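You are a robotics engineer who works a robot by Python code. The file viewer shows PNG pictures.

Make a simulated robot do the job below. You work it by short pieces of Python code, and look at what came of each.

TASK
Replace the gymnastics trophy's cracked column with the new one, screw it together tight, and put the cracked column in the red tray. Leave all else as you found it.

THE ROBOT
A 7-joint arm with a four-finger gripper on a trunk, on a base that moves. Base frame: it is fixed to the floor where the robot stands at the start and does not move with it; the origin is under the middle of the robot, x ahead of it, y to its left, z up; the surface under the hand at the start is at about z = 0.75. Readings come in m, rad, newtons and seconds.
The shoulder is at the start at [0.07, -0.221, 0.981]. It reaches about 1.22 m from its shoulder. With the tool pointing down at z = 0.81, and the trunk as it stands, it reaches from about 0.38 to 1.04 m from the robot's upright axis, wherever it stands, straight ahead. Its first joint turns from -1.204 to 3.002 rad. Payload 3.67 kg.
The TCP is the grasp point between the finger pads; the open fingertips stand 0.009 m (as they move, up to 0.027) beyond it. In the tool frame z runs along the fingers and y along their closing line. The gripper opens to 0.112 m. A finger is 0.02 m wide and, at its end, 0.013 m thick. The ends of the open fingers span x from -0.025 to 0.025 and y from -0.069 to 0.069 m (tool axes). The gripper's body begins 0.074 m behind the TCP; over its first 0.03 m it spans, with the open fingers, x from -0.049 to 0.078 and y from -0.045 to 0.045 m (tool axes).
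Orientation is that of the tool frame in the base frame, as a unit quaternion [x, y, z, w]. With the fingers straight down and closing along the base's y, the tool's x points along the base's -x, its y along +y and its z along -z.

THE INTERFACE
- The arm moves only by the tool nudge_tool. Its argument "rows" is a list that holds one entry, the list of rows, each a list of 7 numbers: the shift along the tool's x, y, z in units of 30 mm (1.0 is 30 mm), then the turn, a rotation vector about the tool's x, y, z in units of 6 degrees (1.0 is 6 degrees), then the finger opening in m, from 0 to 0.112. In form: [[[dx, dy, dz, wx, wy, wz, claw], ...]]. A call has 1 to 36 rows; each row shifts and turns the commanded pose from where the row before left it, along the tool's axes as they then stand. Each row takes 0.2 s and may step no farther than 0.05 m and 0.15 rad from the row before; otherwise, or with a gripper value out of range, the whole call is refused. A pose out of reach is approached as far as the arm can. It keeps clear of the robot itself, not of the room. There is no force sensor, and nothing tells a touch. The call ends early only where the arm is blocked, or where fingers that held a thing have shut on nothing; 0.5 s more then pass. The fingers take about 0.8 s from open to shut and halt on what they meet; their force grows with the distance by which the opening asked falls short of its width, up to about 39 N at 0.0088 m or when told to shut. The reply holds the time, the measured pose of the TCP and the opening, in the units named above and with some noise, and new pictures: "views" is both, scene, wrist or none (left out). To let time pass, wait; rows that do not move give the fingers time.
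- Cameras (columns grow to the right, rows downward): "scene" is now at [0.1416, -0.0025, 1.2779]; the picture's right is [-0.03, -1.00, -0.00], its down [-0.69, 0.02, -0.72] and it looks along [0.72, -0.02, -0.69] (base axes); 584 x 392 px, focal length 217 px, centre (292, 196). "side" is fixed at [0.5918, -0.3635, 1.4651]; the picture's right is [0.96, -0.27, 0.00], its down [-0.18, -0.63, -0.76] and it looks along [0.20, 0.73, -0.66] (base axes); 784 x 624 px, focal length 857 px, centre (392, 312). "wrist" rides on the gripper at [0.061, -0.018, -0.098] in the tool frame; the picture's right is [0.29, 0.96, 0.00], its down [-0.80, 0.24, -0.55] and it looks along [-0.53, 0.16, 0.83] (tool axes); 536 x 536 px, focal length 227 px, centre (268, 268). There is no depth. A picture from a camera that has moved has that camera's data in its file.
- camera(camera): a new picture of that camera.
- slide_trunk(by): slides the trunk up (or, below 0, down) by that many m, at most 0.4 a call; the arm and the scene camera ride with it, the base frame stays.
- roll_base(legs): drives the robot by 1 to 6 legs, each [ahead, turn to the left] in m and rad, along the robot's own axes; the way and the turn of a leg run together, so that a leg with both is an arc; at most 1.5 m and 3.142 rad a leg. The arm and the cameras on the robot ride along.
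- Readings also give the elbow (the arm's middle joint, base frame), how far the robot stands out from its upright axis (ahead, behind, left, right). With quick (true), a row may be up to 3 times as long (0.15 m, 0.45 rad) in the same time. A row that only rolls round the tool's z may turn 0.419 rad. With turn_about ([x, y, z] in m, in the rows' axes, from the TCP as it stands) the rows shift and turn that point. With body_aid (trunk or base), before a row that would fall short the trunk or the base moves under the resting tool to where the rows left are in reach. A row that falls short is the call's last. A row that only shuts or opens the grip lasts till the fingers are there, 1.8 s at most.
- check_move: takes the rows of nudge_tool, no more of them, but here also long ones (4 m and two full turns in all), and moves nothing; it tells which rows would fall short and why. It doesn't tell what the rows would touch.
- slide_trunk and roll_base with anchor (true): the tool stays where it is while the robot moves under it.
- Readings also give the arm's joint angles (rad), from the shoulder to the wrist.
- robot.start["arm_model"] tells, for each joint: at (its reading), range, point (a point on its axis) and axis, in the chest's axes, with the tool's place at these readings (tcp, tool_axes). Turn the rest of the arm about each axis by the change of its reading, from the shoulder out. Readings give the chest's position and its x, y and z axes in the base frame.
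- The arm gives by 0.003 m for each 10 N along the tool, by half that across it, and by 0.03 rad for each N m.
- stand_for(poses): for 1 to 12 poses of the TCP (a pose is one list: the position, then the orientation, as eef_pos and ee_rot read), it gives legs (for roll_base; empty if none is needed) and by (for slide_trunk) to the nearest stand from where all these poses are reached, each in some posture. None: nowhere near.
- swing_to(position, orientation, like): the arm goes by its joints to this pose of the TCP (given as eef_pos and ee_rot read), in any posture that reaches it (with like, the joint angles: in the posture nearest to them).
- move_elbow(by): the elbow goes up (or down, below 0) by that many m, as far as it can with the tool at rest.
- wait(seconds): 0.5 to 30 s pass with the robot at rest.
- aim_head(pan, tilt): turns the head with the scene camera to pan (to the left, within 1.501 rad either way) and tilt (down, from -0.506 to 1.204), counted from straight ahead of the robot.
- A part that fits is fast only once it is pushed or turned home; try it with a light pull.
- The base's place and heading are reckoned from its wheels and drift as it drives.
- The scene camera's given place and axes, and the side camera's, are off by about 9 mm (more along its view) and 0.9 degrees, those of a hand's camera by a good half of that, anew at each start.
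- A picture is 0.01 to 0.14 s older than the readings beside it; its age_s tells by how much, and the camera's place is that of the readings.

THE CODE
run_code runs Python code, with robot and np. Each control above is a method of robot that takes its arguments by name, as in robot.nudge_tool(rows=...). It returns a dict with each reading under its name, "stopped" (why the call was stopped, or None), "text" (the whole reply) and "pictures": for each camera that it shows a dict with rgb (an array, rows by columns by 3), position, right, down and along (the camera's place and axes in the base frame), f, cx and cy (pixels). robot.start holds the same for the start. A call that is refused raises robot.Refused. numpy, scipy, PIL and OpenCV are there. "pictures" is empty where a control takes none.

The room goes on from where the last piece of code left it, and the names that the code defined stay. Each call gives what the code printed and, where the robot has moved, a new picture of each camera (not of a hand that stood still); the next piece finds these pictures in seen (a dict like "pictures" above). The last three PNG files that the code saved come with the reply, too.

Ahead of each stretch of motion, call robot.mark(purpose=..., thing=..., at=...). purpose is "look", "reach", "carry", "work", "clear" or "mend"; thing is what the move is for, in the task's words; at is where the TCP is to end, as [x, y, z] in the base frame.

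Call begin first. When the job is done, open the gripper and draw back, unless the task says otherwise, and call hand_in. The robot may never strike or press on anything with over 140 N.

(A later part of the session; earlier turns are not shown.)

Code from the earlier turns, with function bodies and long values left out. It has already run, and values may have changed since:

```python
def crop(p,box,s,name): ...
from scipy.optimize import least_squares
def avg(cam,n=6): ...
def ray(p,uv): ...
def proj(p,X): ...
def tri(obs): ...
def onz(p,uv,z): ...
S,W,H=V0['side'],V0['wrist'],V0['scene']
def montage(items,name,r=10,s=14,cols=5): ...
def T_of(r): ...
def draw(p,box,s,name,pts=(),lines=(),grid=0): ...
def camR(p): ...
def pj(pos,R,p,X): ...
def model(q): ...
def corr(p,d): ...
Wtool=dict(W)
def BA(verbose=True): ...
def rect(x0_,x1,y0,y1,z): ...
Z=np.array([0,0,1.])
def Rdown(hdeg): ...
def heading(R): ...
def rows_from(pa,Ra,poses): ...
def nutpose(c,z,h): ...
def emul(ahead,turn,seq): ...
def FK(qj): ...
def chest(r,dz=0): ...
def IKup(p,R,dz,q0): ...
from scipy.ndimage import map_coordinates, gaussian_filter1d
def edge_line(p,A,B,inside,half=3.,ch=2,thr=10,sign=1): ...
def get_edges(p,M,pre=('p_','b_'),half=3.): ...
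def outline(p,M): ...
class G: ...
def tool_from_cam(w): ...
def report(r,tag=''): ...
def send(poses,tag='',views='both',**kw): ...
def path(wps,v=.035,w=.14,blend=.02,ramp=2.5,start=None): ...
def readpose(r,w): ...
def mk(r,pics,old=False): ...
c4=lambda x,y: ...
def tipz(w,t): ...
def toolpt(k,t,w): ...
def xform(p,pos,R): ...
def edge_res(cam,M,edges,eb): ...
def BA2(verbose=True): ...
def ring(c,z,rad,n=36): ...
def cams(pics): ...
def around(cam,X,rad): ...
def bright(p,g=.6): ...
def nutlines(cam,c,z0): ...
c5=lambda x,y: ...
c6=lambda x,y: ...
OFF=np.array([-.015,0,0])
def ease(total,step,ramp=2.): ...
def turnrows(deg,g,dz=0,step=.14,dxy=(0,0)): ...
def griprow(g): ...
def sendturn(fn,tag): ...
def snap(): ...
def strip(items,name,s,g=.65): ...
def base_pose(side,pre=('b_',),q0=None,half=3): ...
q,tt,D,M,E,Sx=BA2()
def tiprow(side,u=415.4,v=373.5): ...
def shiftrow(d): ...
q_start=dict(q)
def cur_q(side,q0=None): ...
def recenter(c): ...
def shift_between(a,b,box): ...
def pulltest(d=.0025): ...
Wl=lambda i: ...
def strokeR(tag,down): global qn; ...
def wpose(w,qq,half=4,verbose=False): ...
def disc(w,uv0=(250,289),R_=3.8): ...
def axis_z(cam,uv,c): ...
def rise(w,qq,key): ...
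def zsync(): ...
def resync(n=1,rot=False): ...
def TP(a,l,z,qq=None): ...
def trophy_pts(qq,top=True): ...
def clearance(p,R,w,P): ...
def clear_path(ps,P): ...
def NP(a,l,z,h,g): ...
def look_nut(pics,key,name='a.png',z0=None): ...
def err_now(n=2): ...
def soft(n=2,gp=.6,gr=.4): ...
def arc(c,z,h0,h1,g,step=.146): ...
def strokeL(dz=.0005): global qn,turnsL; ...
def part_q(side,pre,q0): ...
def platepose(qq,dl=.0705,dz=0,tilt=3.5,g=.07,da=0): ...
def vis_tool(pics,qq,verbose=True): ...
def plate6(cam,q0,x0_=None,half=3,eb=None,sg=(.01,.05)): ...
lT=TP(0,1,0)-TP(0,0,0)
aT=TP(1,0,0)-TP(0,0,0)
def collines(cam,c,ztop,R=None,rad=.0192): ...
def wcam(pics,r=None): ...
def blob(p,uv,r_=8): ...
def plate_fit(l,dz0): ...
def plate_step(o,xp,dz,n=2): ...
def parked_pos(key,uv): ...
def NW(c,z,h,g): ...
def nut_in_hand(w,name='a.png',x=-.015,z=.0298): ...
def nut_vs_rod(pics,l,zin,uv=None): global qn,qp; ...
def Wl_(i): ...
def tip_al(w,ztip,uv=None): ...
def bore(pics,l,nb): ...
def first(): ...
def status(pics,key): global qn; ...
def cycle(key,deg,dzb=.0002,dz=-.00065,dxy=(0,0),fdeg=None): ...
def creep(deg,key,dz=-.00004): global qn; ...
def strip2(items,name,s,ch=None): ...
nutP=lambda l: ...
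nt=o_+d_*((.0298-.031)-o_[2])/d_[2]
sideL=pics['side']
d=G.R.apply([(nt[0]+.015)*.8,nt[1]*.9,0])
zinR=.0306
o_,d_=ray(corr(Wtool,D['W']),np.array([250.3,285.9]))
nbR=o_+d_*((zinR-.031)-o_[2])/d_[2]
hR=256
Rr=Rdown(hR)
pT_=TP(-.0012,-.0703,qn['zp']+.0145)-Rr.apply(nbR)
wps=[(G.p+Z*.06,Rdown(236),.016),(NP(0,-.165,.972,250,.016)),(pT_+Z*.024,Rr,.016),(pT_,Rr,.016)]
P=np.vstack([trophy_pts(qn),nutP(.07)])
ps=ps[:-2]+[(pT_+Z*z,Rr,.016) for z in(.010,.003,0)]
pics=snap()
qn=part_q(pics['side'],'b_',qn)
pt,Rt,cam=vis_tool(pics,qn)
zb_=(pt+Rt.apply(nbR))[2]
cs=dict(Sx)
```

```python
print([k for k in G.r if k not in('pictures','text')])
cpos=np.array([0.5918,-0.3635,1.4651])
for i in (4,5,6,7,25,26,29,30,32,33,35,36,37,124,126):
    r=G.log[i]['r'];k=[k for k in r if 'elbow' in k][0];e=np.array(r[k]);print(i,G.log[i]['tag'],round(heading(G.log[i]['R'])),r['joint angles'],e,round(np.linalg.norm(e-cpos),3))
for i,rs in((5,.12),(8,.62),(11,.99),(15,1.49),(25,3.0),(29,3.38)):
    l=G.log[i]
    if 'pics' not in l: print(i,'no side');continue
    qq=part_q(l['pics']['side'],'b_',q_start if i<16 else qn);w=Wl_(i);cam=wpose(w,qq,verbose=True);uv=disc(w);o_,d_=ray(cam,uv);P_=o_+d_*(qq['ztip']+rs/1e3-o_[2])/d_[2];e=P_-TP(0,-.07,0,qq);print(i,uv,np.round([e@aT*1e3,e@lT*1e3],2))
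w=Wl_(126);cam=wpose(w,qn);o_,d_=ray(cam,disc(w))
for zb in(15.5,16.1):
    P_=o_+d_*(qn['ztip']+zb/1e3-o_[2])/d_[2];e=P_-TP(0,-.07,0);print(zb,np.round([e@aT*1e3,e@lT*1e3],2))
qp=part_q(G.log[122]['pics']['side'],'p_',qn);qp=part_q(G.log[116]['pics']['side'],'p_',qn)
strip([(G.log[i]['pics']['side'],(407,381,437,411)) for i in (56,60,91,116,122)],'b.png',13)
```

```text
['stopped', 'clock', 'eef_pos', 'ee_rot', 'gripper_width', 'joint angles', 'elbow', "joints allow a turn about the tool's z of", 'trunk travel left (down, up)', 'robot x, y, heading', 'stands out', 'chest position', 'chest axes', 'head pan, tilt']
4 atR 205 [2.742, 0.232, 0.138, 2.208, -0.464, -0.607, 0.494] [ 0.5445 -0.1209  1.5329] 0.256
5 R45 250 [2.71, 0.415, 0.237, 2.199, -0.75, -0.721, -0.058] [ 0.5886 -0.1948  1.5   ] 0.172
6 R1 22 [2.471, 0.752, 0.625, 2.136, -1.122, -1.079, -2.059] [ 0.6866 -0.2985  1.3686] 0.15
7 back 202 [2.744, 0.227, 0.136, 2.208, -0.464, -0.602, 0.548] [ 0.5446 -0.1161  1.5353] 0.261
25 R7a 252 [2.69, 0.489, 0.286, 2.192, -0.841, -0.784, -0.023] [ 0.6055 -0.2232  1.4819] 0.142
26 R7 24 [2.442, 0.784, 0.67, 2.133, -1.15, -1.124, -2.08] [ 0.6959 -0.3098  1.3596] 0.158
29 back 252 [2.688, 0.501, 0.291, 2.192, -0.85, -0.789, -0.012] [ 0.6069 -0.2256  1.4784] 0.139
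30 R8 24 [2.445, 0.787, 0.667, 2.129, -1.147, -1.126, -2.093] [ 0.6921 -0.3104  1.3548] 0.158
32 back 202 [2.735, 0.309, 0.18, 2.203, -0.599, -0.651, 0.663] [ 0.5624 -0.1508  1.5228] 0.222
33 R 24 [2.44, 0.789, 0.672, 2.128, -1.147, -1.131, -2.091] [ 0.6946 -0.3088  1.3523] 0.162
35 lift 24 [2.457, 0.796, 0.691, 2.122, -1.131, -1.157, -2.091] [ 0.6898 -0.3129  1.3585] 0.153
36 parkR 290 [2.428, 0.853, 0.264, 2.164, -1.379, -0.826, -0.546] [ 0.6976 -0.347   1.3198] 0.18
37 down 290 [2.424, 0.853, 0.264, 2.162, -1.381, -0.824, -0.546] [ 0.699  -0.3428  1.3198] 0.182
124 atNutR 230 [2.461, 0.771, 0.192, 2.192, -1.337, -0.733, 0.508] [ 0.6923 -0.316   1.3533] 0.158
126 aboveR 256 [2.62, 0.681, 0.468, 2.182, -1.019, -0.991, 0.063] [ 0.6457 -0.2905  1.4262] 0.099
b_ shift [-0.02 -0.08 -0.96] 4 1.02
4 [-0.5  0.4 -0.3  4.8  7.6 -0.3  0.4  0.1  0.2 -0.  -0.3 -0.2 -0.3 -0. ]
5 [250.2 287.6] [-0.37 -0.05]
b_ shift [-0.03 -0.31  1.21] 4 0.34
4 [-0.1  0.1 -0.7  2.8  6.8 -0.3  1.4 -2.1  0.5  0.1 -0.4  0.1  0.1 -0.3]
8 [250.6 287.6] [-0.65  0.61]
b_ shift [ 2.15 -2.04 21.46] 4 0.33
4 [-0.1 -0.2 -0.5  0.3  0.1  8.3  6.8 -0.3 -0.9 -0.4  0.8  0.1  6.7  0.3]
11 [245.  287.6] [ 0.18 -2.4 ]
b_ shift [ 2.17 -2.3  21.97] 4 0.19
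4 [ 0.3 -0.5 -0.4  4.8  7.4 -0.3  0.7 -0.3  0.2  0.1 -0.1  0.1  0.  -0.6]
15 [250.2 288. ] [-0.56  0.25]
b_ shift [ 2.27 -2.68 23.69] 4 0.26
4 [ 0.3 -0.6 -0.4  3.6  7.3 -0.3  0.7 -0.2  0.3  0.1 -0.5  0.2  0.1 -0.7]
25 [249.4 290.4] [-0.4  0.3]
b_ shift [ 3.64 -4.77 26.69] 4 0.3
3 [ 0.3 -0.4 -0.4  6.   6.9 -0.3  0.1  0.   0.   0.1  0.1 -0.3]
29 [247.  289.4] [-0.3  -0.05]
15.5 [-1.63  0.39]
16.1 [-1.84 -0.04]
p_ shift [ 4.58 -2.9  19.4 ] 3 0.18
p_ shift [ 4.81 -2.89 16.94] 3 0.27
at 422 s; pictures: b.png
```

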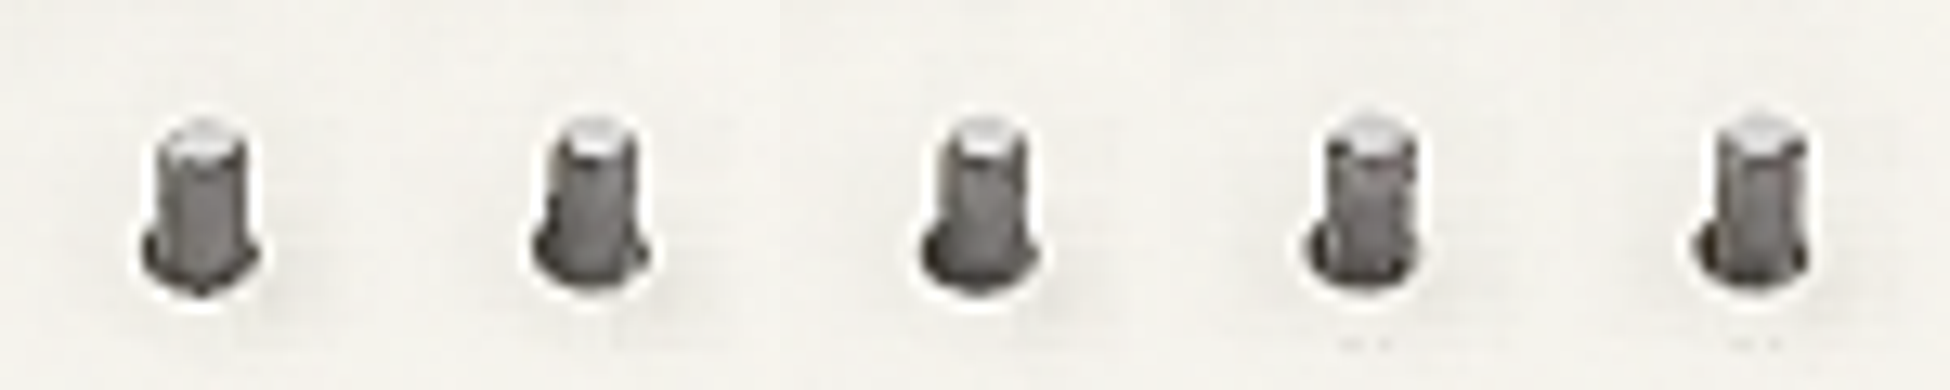

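```python
p0=G.p.copy();d=.0015*aT+.00035*lT
send([(p0+d*.7-Z*.001,G.R,G.g),(p0+d-Z*.0022,G.R,G.g),(p0+d-Z*.0036,G.R,G.g),(p0+d-Z*.0052,G.R,G.g),(p0+d-Z*.0068,G.R,G.g)],'enterR');pics=snap();bore(pics,-.07,nbR)
strip([(Wl_(i),(205,180,315,310)) for i in (-2,-1)],'a.png',6)
```

```text
enterR[127] t=423.6 cmd [0.754  0.1081 0.9471] h256.0 | eef-cmd mm [ 0.1 -0.3  4.3] rot mrad [ 5.6 -0.7 -1. ] | w 0.0256
    cam-cmd mm [0.4 1.4 5. ] rot [ 4.2 -3.5 -3.1] J [2.613, 0.679, 0.466, 2.178, -1.025, -0.979, 0.065] stopped None
visual-cmd [ 0.5635 -0.8425  4.8765] [ 3.1235 -3.026  -1.891 ]
vis bore a,l,z [ 0.66 -0.9  12.63]
read bore a,l,z [ 0.89  0.57 12.43]
disc [250.  286.6]
at 424 s; pictures: scene, wrist, side, a.png
```

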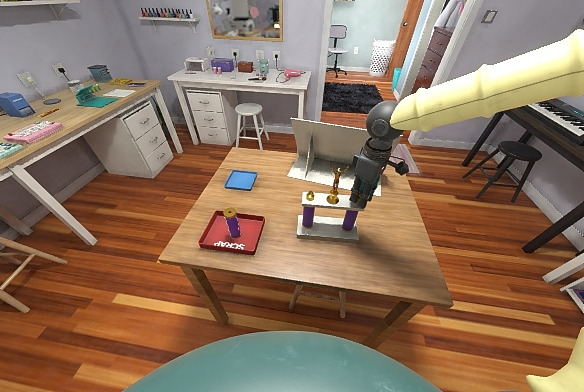

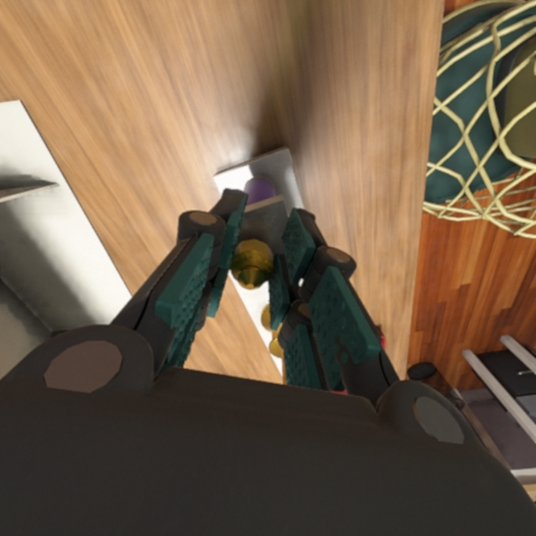

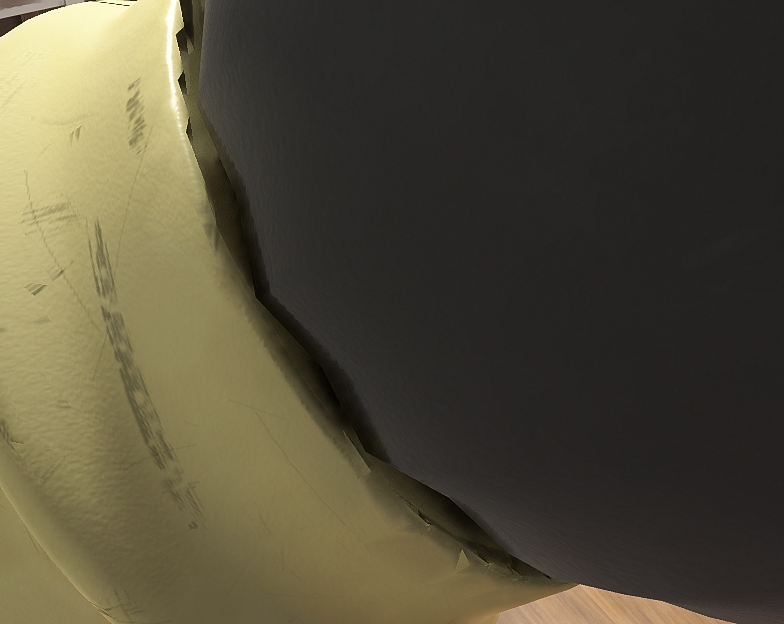

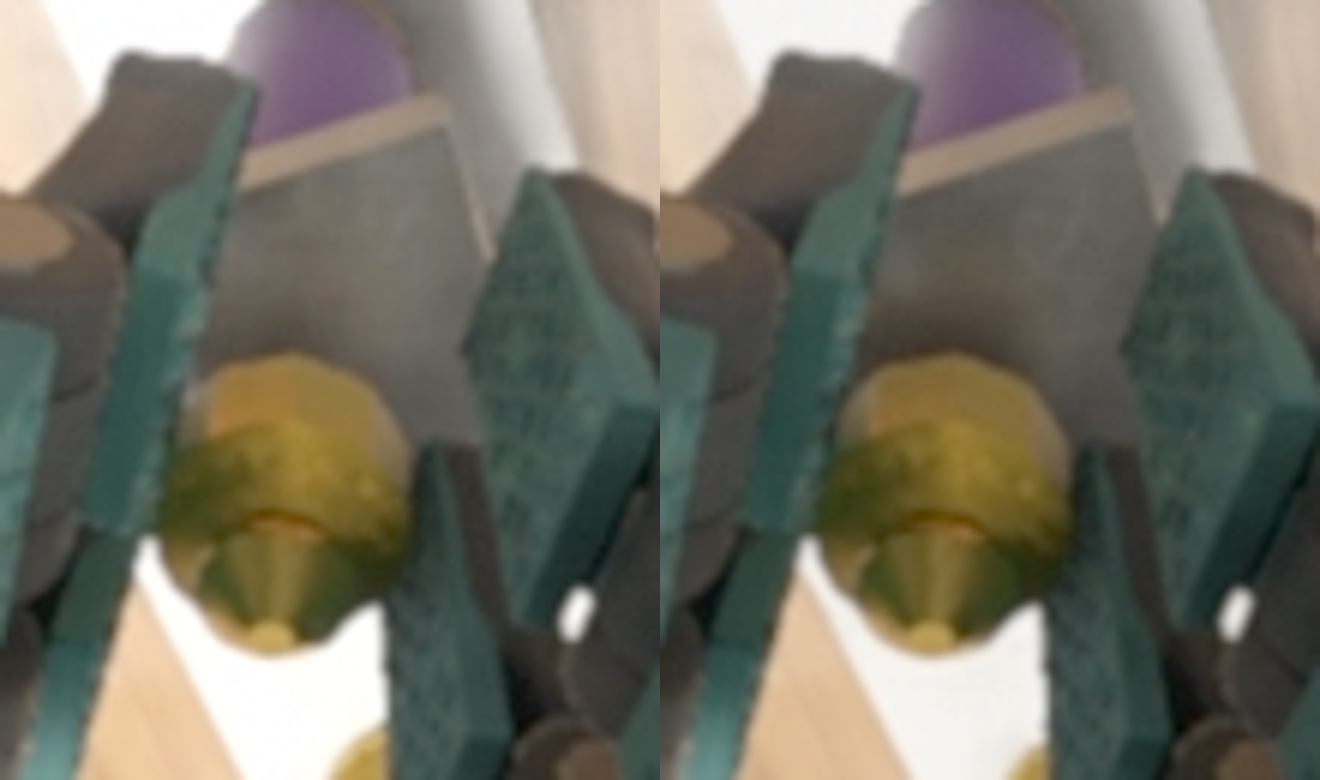

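```python
def tipR(i,rs,qq):
    w=Wl_(i);cam=wpose(w,qq,verbose=True);print([e[0] if not isinstance(e,str) else e for e in get_edges(cam,model(qq),half=2)]);uv=disc(w);o_,d_=ray(cam,uv)
    for r_ in rs:
        P_=o_+d_*(qq['ztip']+r_/1e3-o_[2])/d_[2];e=P_-TP(0,-.07,0,qq);print(i,r_,uv,np.round([e@aT*1e3,e@lT*1e3],2))
    return cam
cam=tipR(127,(10.3,11,12),qn)
qq=part_q(G.log[25]['pics']['side'],'b_',qn);cam25=tipR(25,(3.0,),qq)
draw(bright(cam),(200,135,320,365),6,'a.png',lines=outline(cam,model(qn))+nutlines(cam,TP(0,-.07,0),qn['zp']+.011))
draw(bright(cam25),(200,135,320,365),6,'b.png',lines=outline(cam25,model(qq))+nutlines(cam25,TP(0,-.07,0,qq),qn['zp']+.003))
```

```text
4 [ 1.2 -2.2 -0.5  6.4  0.5 -4.7 -0.1 -0.4 -0.1 -0.7 -0.3  0.5  0.6 -0.4]
['p_fR', 'b_nL', 'b_nR', 'b_fR']
127 10.3 [250.  286.6] [1.47 0.5 ]
127 11 [250.  286.6] [ 1.23 -0.  ]
127 12 [250.  286.6] [ 0.89 -0.71]
b_ shift [ 2.27 -2.68 23.69] 4 0.26
4 [ 0.4 -0.6 -0.4  4.6  7.5 -0.3  0.6 -0.3  0.2  0.1 -0.3  0.2  0.1 -0.6]
['p_fR', 'b_nL', 'b_nR', 'b_fR']
25 3.0 [249.4 290.4] [-0.36  0.11]
at 424 s; pictures: a.png, b.png
```

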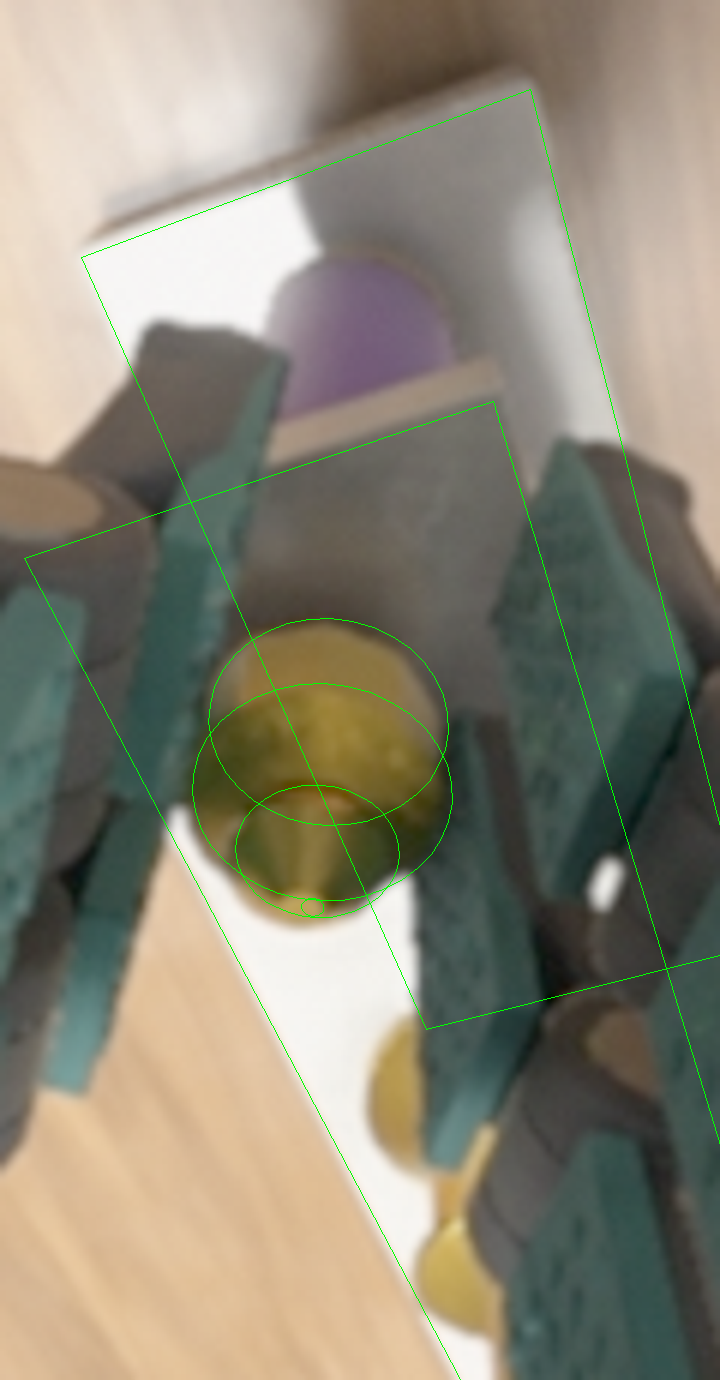

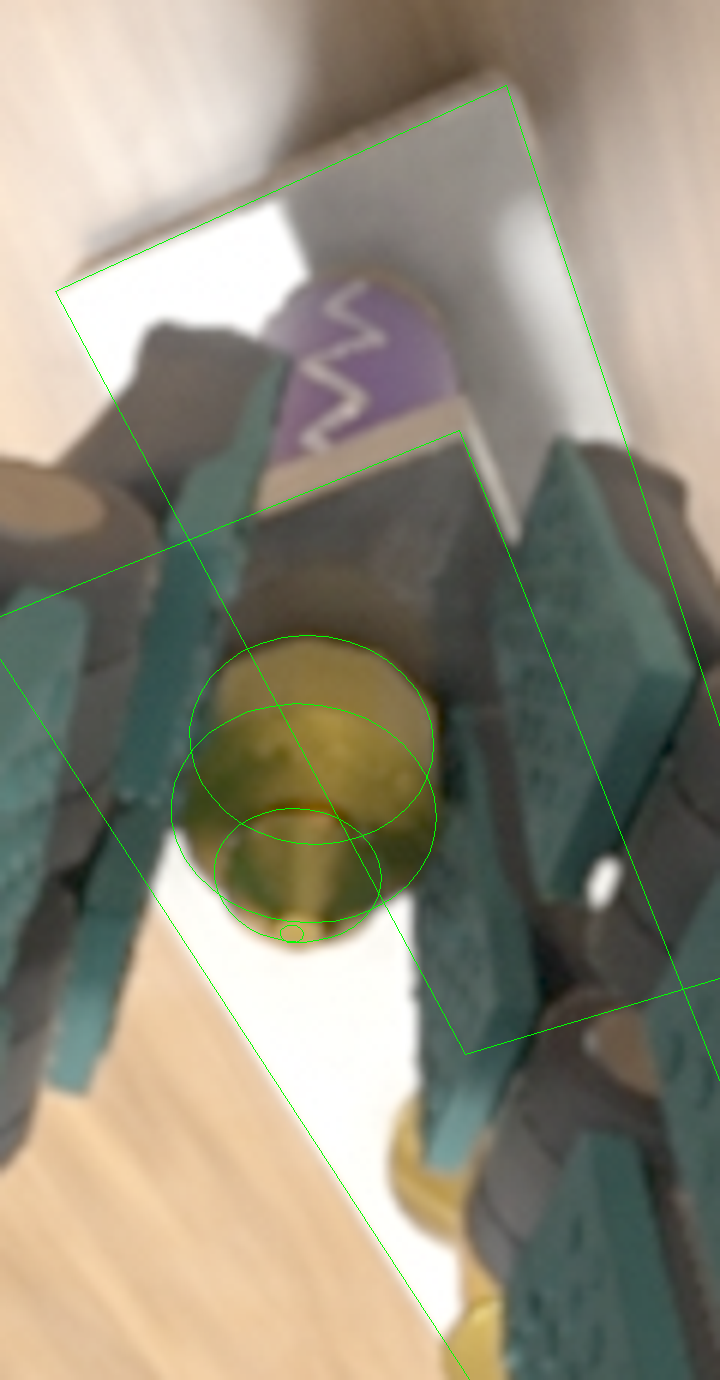

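```python
def plate_rel(i,rs,qq):
    w=Wl_(i);pa,Ra=readpose(G.log[i]['r'],w);cam=wpose(w,qq);im=np.asarray(w['rgb'],float);zp=qq['zp'];ss=np.arange(-.003,.003,.00005)
    def prof(fn,ts,ch):
        v=np.mean([map_coordinates(im[...,ch],(proj(cam,np.array([fn(t,s) for s in ss]))-.5).T[::-1],order=1) for t in ts],0);return gaussian_filter1d(v,6,order=1)
    dl=ss[prof(lambda t,s:TP(t,-qq['pL']/2+s,zp,qq),np.linspace(-.022,-.006,14),0).argmin()]
    da=ss[prof(lambda t,s:TP(qq['pW']/2+s,t,zp,qq),np.linspace(-.04,-.015,14),2).argmin()]
    uv=disc(w);o_,d_=ray(cam,uv);P_=o_+d_*(qq['ztip']+rs/1e3-o_[2])/d_[2];e=P_-TP(da,-.07+dl,0,qq)
    print(i,'rise',rs,'edges',np.round([da*1e3,dl*1e3],2),'nut rel plate a,l',np.round([e@aT*1e3,e@lT*1e3],2))
for i,rs in((5,.12),(8,.62),(15,1.49),(25,3.0)):
    qq=part_q(G.log[i]['pics']['side'],'b_',q_start if i<16 else qn);plate_rel(i,rs,qq)
for rs in(14,14.5,15.5):plate_rel(126,rs,qn)
for rs in(10.5,11,12):plate_rel(127,rs,qn)
```

```text
b_ shift [-0.04 -0.05 -0.87] 4 1.05
5 rise 0.12 edges [0.4 0.4] nut rel plate a,l [-0.78 -0.45]
b_ shift [ 0.04 -0.28 -1.91] 4 1.88
8 rise 0.62 edges [0.4  0.75] nut rel plate a,l [-0.94 -0.35]
b_ shift [ 2.17 -2.3  21.97] 4 0.19
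15 rise 1.49 edges [0.4 0.6] nut rel plate a,l [-0.96 -0.41]
b_ shift [ 2.27 -2.68 23.69] 4 0.26
25 rise 3.0 edges [0.35 0.55] nut rel plate a,l [-0.71 -0.46]
126 rise 14 edges [0.  0.1] nut rel plate a,l [-1.31  0.85]
126 rise 14.5 edges [0.35 0.3 ] nut rel plate a,l [-1.63  0.84]
126 rise 15.5 edges [0.35 0.3 ] nut rel plate a,l [-2.01  0.24]
127 rise 10.5 edges [ 0.35 -0.85] nut rel plate a,l [1.04 1.52]
127 rise 11 edges [ 0.35 -1.1 ] nut rel plate a,l [0.88 1.11]
127 rise 12 edges [ 0.4 -0.9] nut rel plate a,l [0.48 0.57]
at 424 s; pictures: none, as the robot has not moved
```

```python
p0=G.p.copy();d=-.0006*aT-.0017*lT
robot.mark(purpose='mend',thing='first nut',at=[float(v) for v in p0+d])
send([(p0+Z*.0025,G.R,G.g),(p0+d*.5+Z*.004,G.R,G.g),(p0+d+Z*.004,G.R,G.g),(p0+d+Z*.003,G.R,G.g),(p0+d+Z*.002,G.R,G.g),(p0+d+Z*.001,G.R,G.g)],'enterR');pics=snap();bore(pics,-.07,nbR)
zb=(readpose(G.r,pics['wrist'])[0][2]-.0319-qn['zp'])*1e3;plate_rel(len(G.log)-1,zb,qn)
strip([(Wl_(i),(205,180,315,310)) for i in (-2,-1)],'a.png',6)
```

```text
enterR[128] t=424.9 cmd [0.7541 0.1063 0.9481] h256.0 | eef-cmd mm [ 0.1 -0.6  3.1] rot mrad [ 4.4  0.9 -1. ] | w 0.0256
    cam-cmd mm [-0.3  1.4  1.7] rot [ 2.1 -1.7 -3.8] J [2.611, 0.688, 0.468, 2.182, -1.031, -0.986, 0.066] stopped None
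visual-cmd [-0.1808 -1.4415  3.9188] [ 1.2909 -2.1613 -1.9901]
vis bore a,l,z [-0.89 -2.93 12.64]
read bore a,l,z [-0.13 -1.18 11.14]
disc [250.  286.6]
128 rise 9.792680352208926 edges [ 0.4  -0.75] nut rel plate a,l [-0.26 -0.24]
at 425 s; pictures: scene, wrist, side, a.png
```

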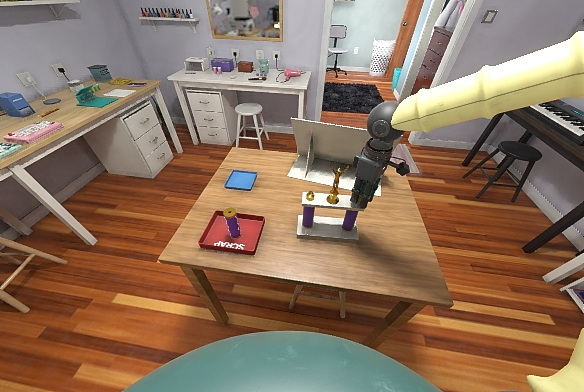

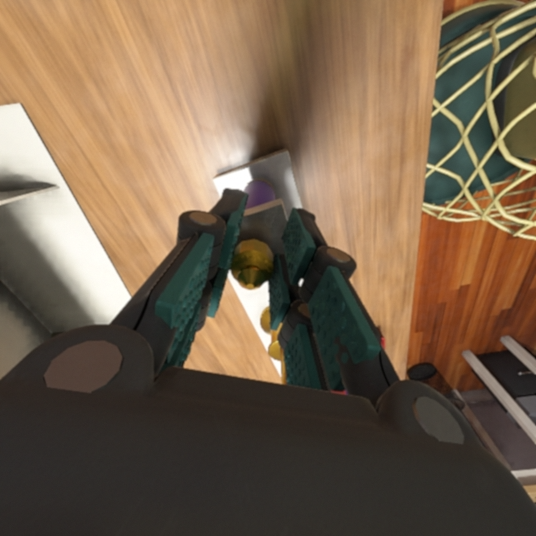

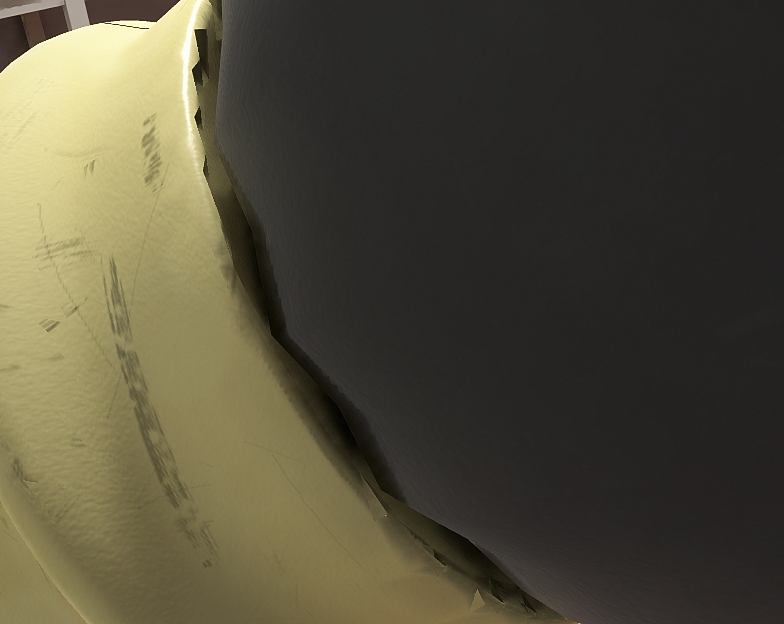

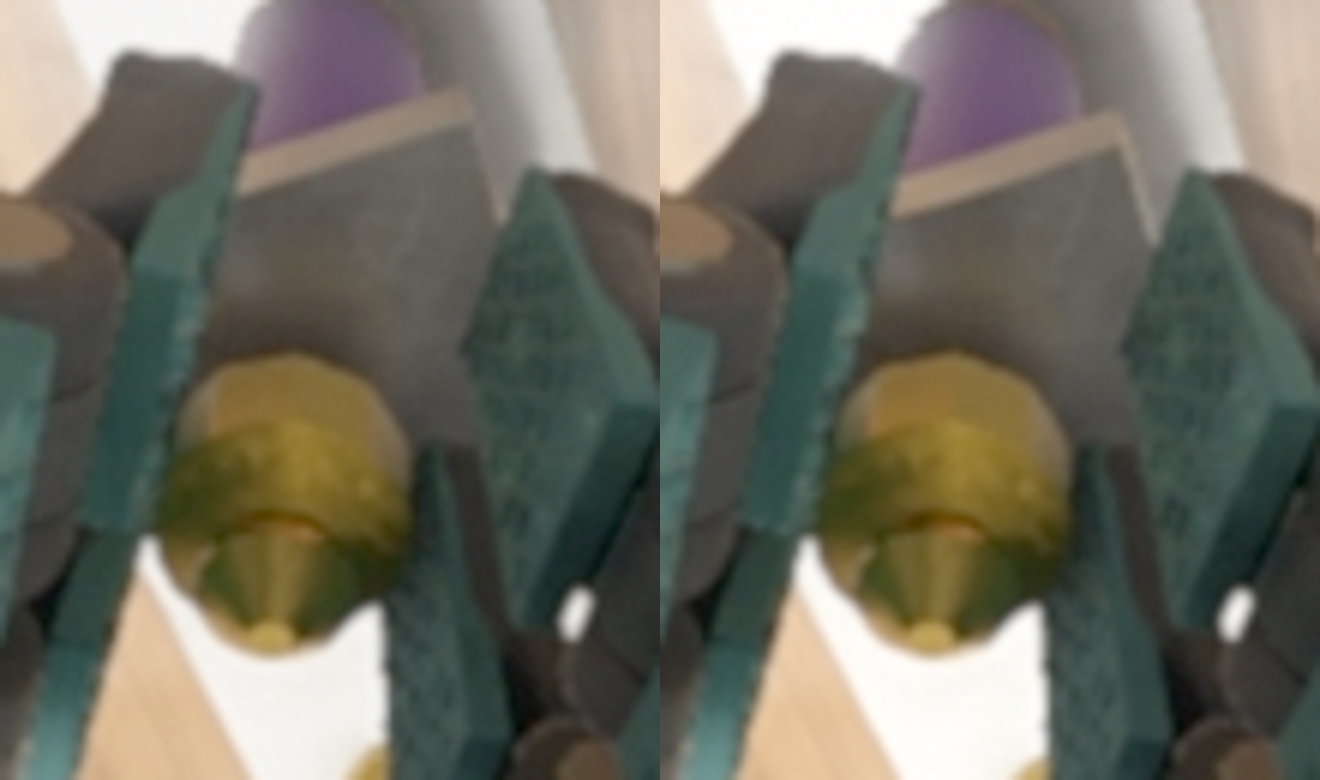

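```python
def flow_pose(i,j,boxes=None):
    a,b=Wl_(i),Wl_(j);cam=corr(a,D['W']);X=[];U=[]
    for (u,v) in [(u,v) for u in range(40,400,45) for v in (35,80)]+[(120,140),(160,130),(340,130),(380,170),(350,200),(385,230),(130,190),(385,290),(150,230),(215,350)]:
        try: s=shift_between(a,b,(u-16,v-16,u+16,v+16))
        except Exception: continue
        o_,d_=ray(cam,np.array([u,v],float));X.append(o_+d_*(.7495-o_[2])/d_[2]);U.append(np.array([u,v])+s)
    X=np.array(X);U=np.array(U)
    s=least_squares(lambda x:(proj(corr(cam,x),X)-U).ravel(),np.zeros(6),x_scale=.001,loss='cauchy',f_scale=.15)
    c2=corr(cam,s.x);Wt=corr(Wtool,D['W']);out=[]
    for c in(cam,c2):
        Rt=camR(c)*camR(Wt).inv();out.append(c['position']-Rt.apply(Wt['position'])+Rt.apply(nbR))
    e=out[1]-out[0];print(i,j,'nut moved a,l,z',np.round(np.array([e@aT,e@lT,e[2]])*1e3,2),'res',np.round(np.median(np.abs(s.fun)),2))
flow_pose(126,127);flow_pose(127,128);flow_pose(126,128)
```

```text
126 127 nut moved a,l,z [ 2.88  0.72 -3.65] res 0.09
127 128 nut moved a,l,z [-1.13 -2.4  -0.72] res 0.11
126 128 nut moved a,l,z [ 1.01 -1.33 -4.28] res 0.1
at 425 s; pictures: none, as the robot has not moved
```

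```python
p0=G.p.copy();robot.mark(purpose='carry',thing='first nut',at=[float(v) for v in p0-Z*.0058])
d=.0002*lT-.0002*aT
send([(p0+d*t-Z*.0028*t,G.R,G.g) for t in(.35,.7,1)],'downR');pics=snap();flow_pose(127,len(G.log)-1)
ez_=err_now(1)[2];print(ez_)
if ez_<.0037:
    p0=G.p.copy();send([(p0-Z*.0035*t,G.R,G.g) for t in(.4,.8,1)],'downR');pics=snap();flow_pose(len(G.log)-2,len(G.log)-1)
bore(pics,-.07,nbR)
zb=(readpose(G.r,pics['wrist'])[0][2]-.0319-qn['zp'])*1e3;plate_rel(len(G.log)-1,zb,qn)
strip([(Wl_(i),(205,180,315,310)) for i in (128,-2,-1)],'a.png',6)
```

```text
downR[129] t=425.8 cmd [0.7538 0.1064 0.9453] h256.0 | eef-cmd mm [0.7 0.1 1.6] rot mrad [ 0.  0. -1.] | w 0.0256
    cam-cmd mm [1.2 0.2 1.1] rot [ 1.   0.8 -2.2] J [2.606, 0.686, 0.466, 2.182, -1.035, -0.981, 0.068] stopped None
127 129 nut moved a,l,z [-1.47 -2.07 -4.85] res 0.11
0.0013599301212512405
downR[130] t=426.4 cmd [0.7538 0.1064 0.9418] h256.0 | eef-cmd mm [-0.8 -1.3  1.6] rot mrad [1.6 1.2 0.5] | w 0.0256
    cam-cmd mm [0.7 0.6 2.3] rot [ 0.5 -0.6 -1.7] J [2.602, 0.684, 0.464, 2.183, -1.037, -0.976, 0.07] stopped None
129 130 nut moved a,l,z [-0.24 -0.04 -2.29] res 0.14
visual-cmd [-0.7411  0.3277  3.7556] [-0.0906 -0.6981 -0.1732]
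vis bore a,l,z [-1.05 -0.89  6.16]
read bore a,l,z [-0.7  -1.76  4.36]
disc [250.  286.6]
130 rise 3.043308649822829 edges [0.35 0.7 ] nut rel plate a,l [-0.24  0.58]
at 426 s; pictures: scene, wrist, side, a.png
```

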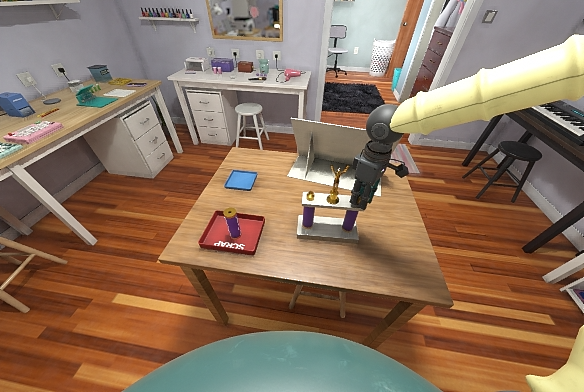

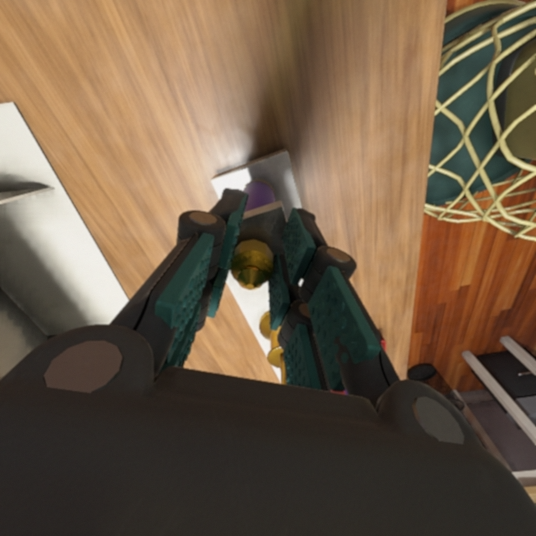

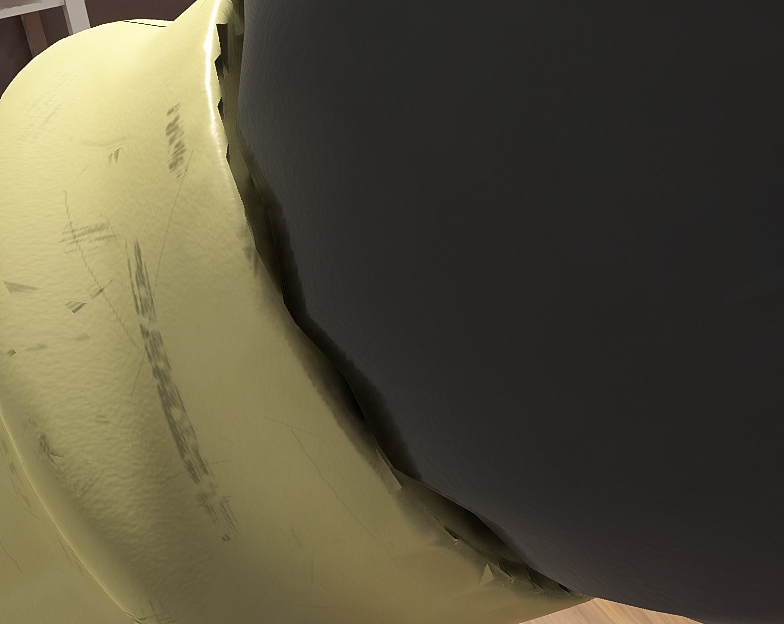

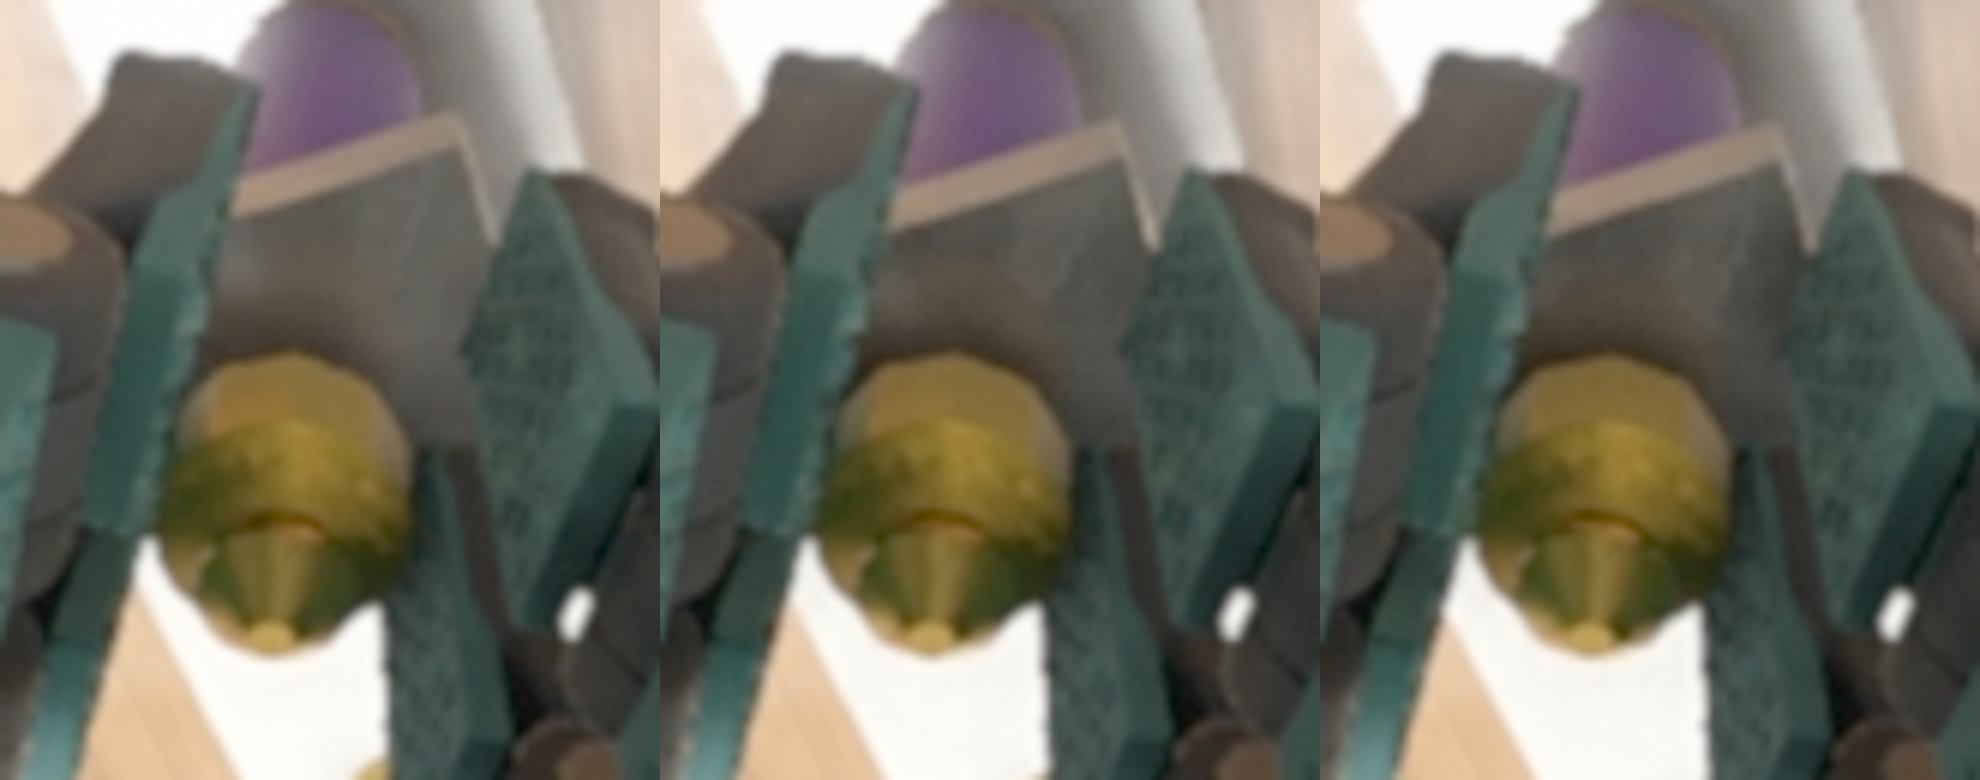

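```python
robot.mark(purpose='work',thing='first nut',at=[float(v) for v in NP(0,-.07,.9385,202,0)[0]])
def status(pics,key):
    global qn
    try:
        d_,n_,res_=base_pose(pics['side'],('b_',),qn)
        if n_>=4 and res_<.5: qn=part_q(pics['side'],'b_',qn)
    except Exception as ex: print('side hidden')
    l=.07 if key=='tipL' else -.07
    bore(pics,l,OFF+np.array([0,0,.0297]));print('rise',rise(pics['wrist'],qn,key)[0],'elbow-cam',round(np.linalg.norm(np.array(G.r['elbow'])-cpos),3))
sendturn(lambda:turnrows(-54,.016,-.0001,.146),'cwR');pics=snap();status(pics,'tipR');totR=54
sv=(G.p.copy(),G.R,G.g);rows=turnrows(182,.037,0,.146);G.p,G.R,G.g=sv
print(robot.check_move(rows=[rows],turn_about=[float(v) for v in OFF])['text'])
P=np.vstack([trophy_pts(qn),nutP(.07)]);clear_path(arc((G.p+G.R.apply(OFF)),G.p[2],202,384,.037),P)
```

```text
cwR[131] t=428.5 cmd [0.7435 0.1154 0.9417] h202.0 | eef-cmd mm [-0.  -0.1  2.2] rot mrad [1.6 2.3 2.6] | w 0.0256
    cam-cmd mm [-0.3 -0.5  2.1] rot [-0.5  0.3 -1.4] J [2.681, 0.501, 0.325, 2.196, -0.862, -0.81, 0.894] stopped None
b_ shift [ 4.68 -2.85 24.34] 4 0.21
visual-cmd [0.0013 0.9963 2.13  ] [-4.6542 -1.0764  4.9297]
vis bore a,l,z [0.27 0.71 5.32]
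read bore a,l,z [-0.35 -0.35  5.34]
disc [250.4 287.2]
rise 4.635797046756384 elbow-cam 0.141
every row is in reach
clearance [(4, 'body'), (4, 'body'), (5, 'body'), (6, 'f+'), (6, 'f+'), (6, 'f+'), (6, 'f+'), (6, 'f+'), (6, 'f+'), (6, 'f+'), (6, 'f+'), (6, 'f+'), (6, 'f+'), (6, 'f+'), (6, 'f+'), (6, 'f+'), (6, 'f+'), (6, 'f-'), (6, 'f-'), (6, 'f-'), (4, 'body'), (4, 'body'), (4, 'body'), (4, 'body')]
at 429 s; pictures: scene, wrist, side
```

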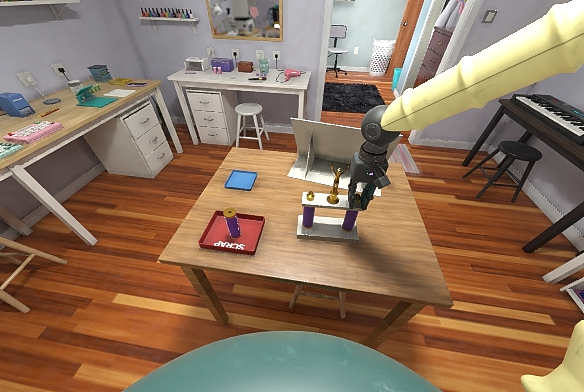

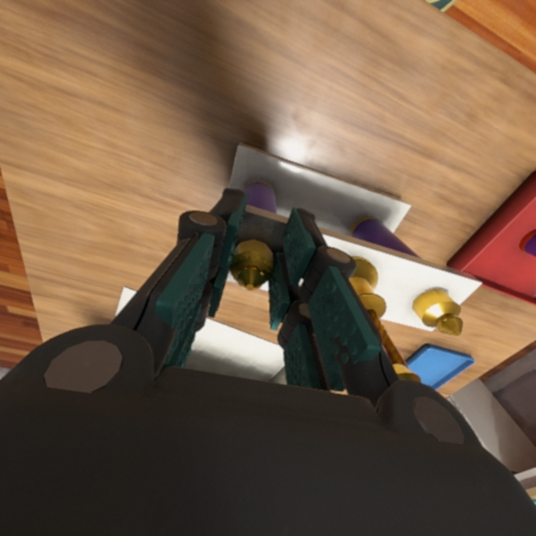

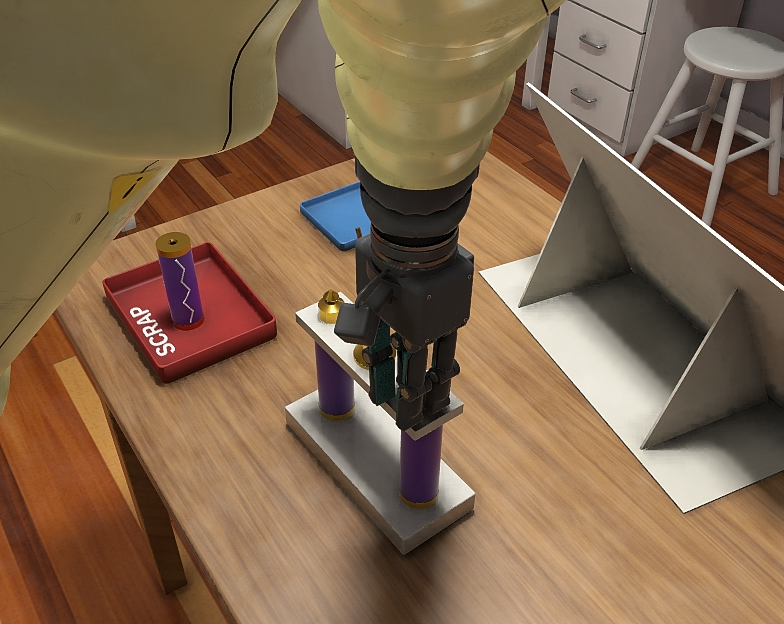

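```python
for k in range(2):
    pics=cycle('tipR',182,-.0002 if k==0 else .0001,-.0006);totR+=182
print(totR)
strip([(Wl_(i),(205,180,315,310)) for i in (131,-3,-1)],'a.png',6)
```

```text
back[132] t=434.1 cmd [0.7711 0.1271 0.9415] h24.0 | eef-cmd mm [-0.5 -1.7  2.4] rot mrad [-2.  -0.4  2.2] | w 0.0364
    cam-cmd mm [-0.8 -0.1  1. ] rot [-1.9  1.1  0.1] J [2.363, 0.846, 0.782, 2.126, -1.204, -1.213, -2.053] stopped None
visual-cmd [ 0.3413 -2.1523 -0.4738] [0.6197 1.0131 4.1022]
vis bore a,l,z [-0.55 -2.31  2.54]
read bore a,l,z [-1.06 -0.82  4.71]
disc [247.6 287.6]
rise 3.102727512839198 elbow-cam 0.189
cw[133] t=439.9 cmd [0.7435 0.1154 0.9409] h202.0 | eef-cmd mm [-0.6 -0.1  0.4] rot mrad [-1.6 -2.3  2.6] | w 0.0254
    cam-cmd mm [ 0.3  0.1 -0.3] rot [-2.4 -0.5  1.4] J [2.676, 0.508, 0.332, 2.197, -0.874, -0.815, 0.904] stopped None
b_ shift [ 4.65 -2.94 25.23] 4 0.27
visual-cmd [-0.4175  0.5221  0.9174] [-4.8618 -2.3041  5.0614]
vis bore a,l,z [-0.26  0.48  3.32]
read bore a,l,z [-0.19 -0.04  2.45]
disc [250.  289.4]
rise 3.7878308395525413 elbow-cam 0.138
back[134] t=445.6 cmd [0.7711 0.1271 0.941 ] h24.0 | eef-cmd mm [-1.5 -0.5  0.9] rot mrad [-2.  -0.4  4.1] | w 0.0375
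    cam-cmd mm [-0.4  0.9  1.7] rot [-1.2  0.7  2.3] J [2.365, 0.845, 0.778, 2.126, -1.201, -1.211, -2.056] stopped None
visual-cmd [ 0.0342 -1.2819  0.8841] [-0.0759  2.0234  5.6556]
vis bore a,l,z [-0.55 -1.35  3.41]
read bore a,l,z [-0.91  0.38  3.83]
disc [249.  287.4]
rise 3.4248660748204647 elbow-cam 0.188
cw[135] t=451.1 cmd [0.7435 0.1154 0.9404] h202.0 | eef-cmd mm [-0.9 -0.4  0.5] rot mrad [0.  0.  4.5] | w 0.0256
    cam-cmd mm [ 0.6 -0.6  1.1] rot [-0.3 -0.9  2.6] J [2.674, 0.518, 0.339, 2.196, -0.883, -0.82, 0.909] stopped None
b_ shift [ 4.42 -3.29 28.84] 4 0.22
visual-cmd [0.1252 0.4101 1.6887] [-2.9968 -2.3212  6.6397]
vis bore a,l,z [0.32 0.49 3.6 ]
read bore a,l,z [-0.31 -0.2   2.7 ]
disc [250.4 288.2]
rise 3.7040669922459686 elbow-cam 0.135
418
at 451 s; pictures: scene, wrist, side, a.png
```

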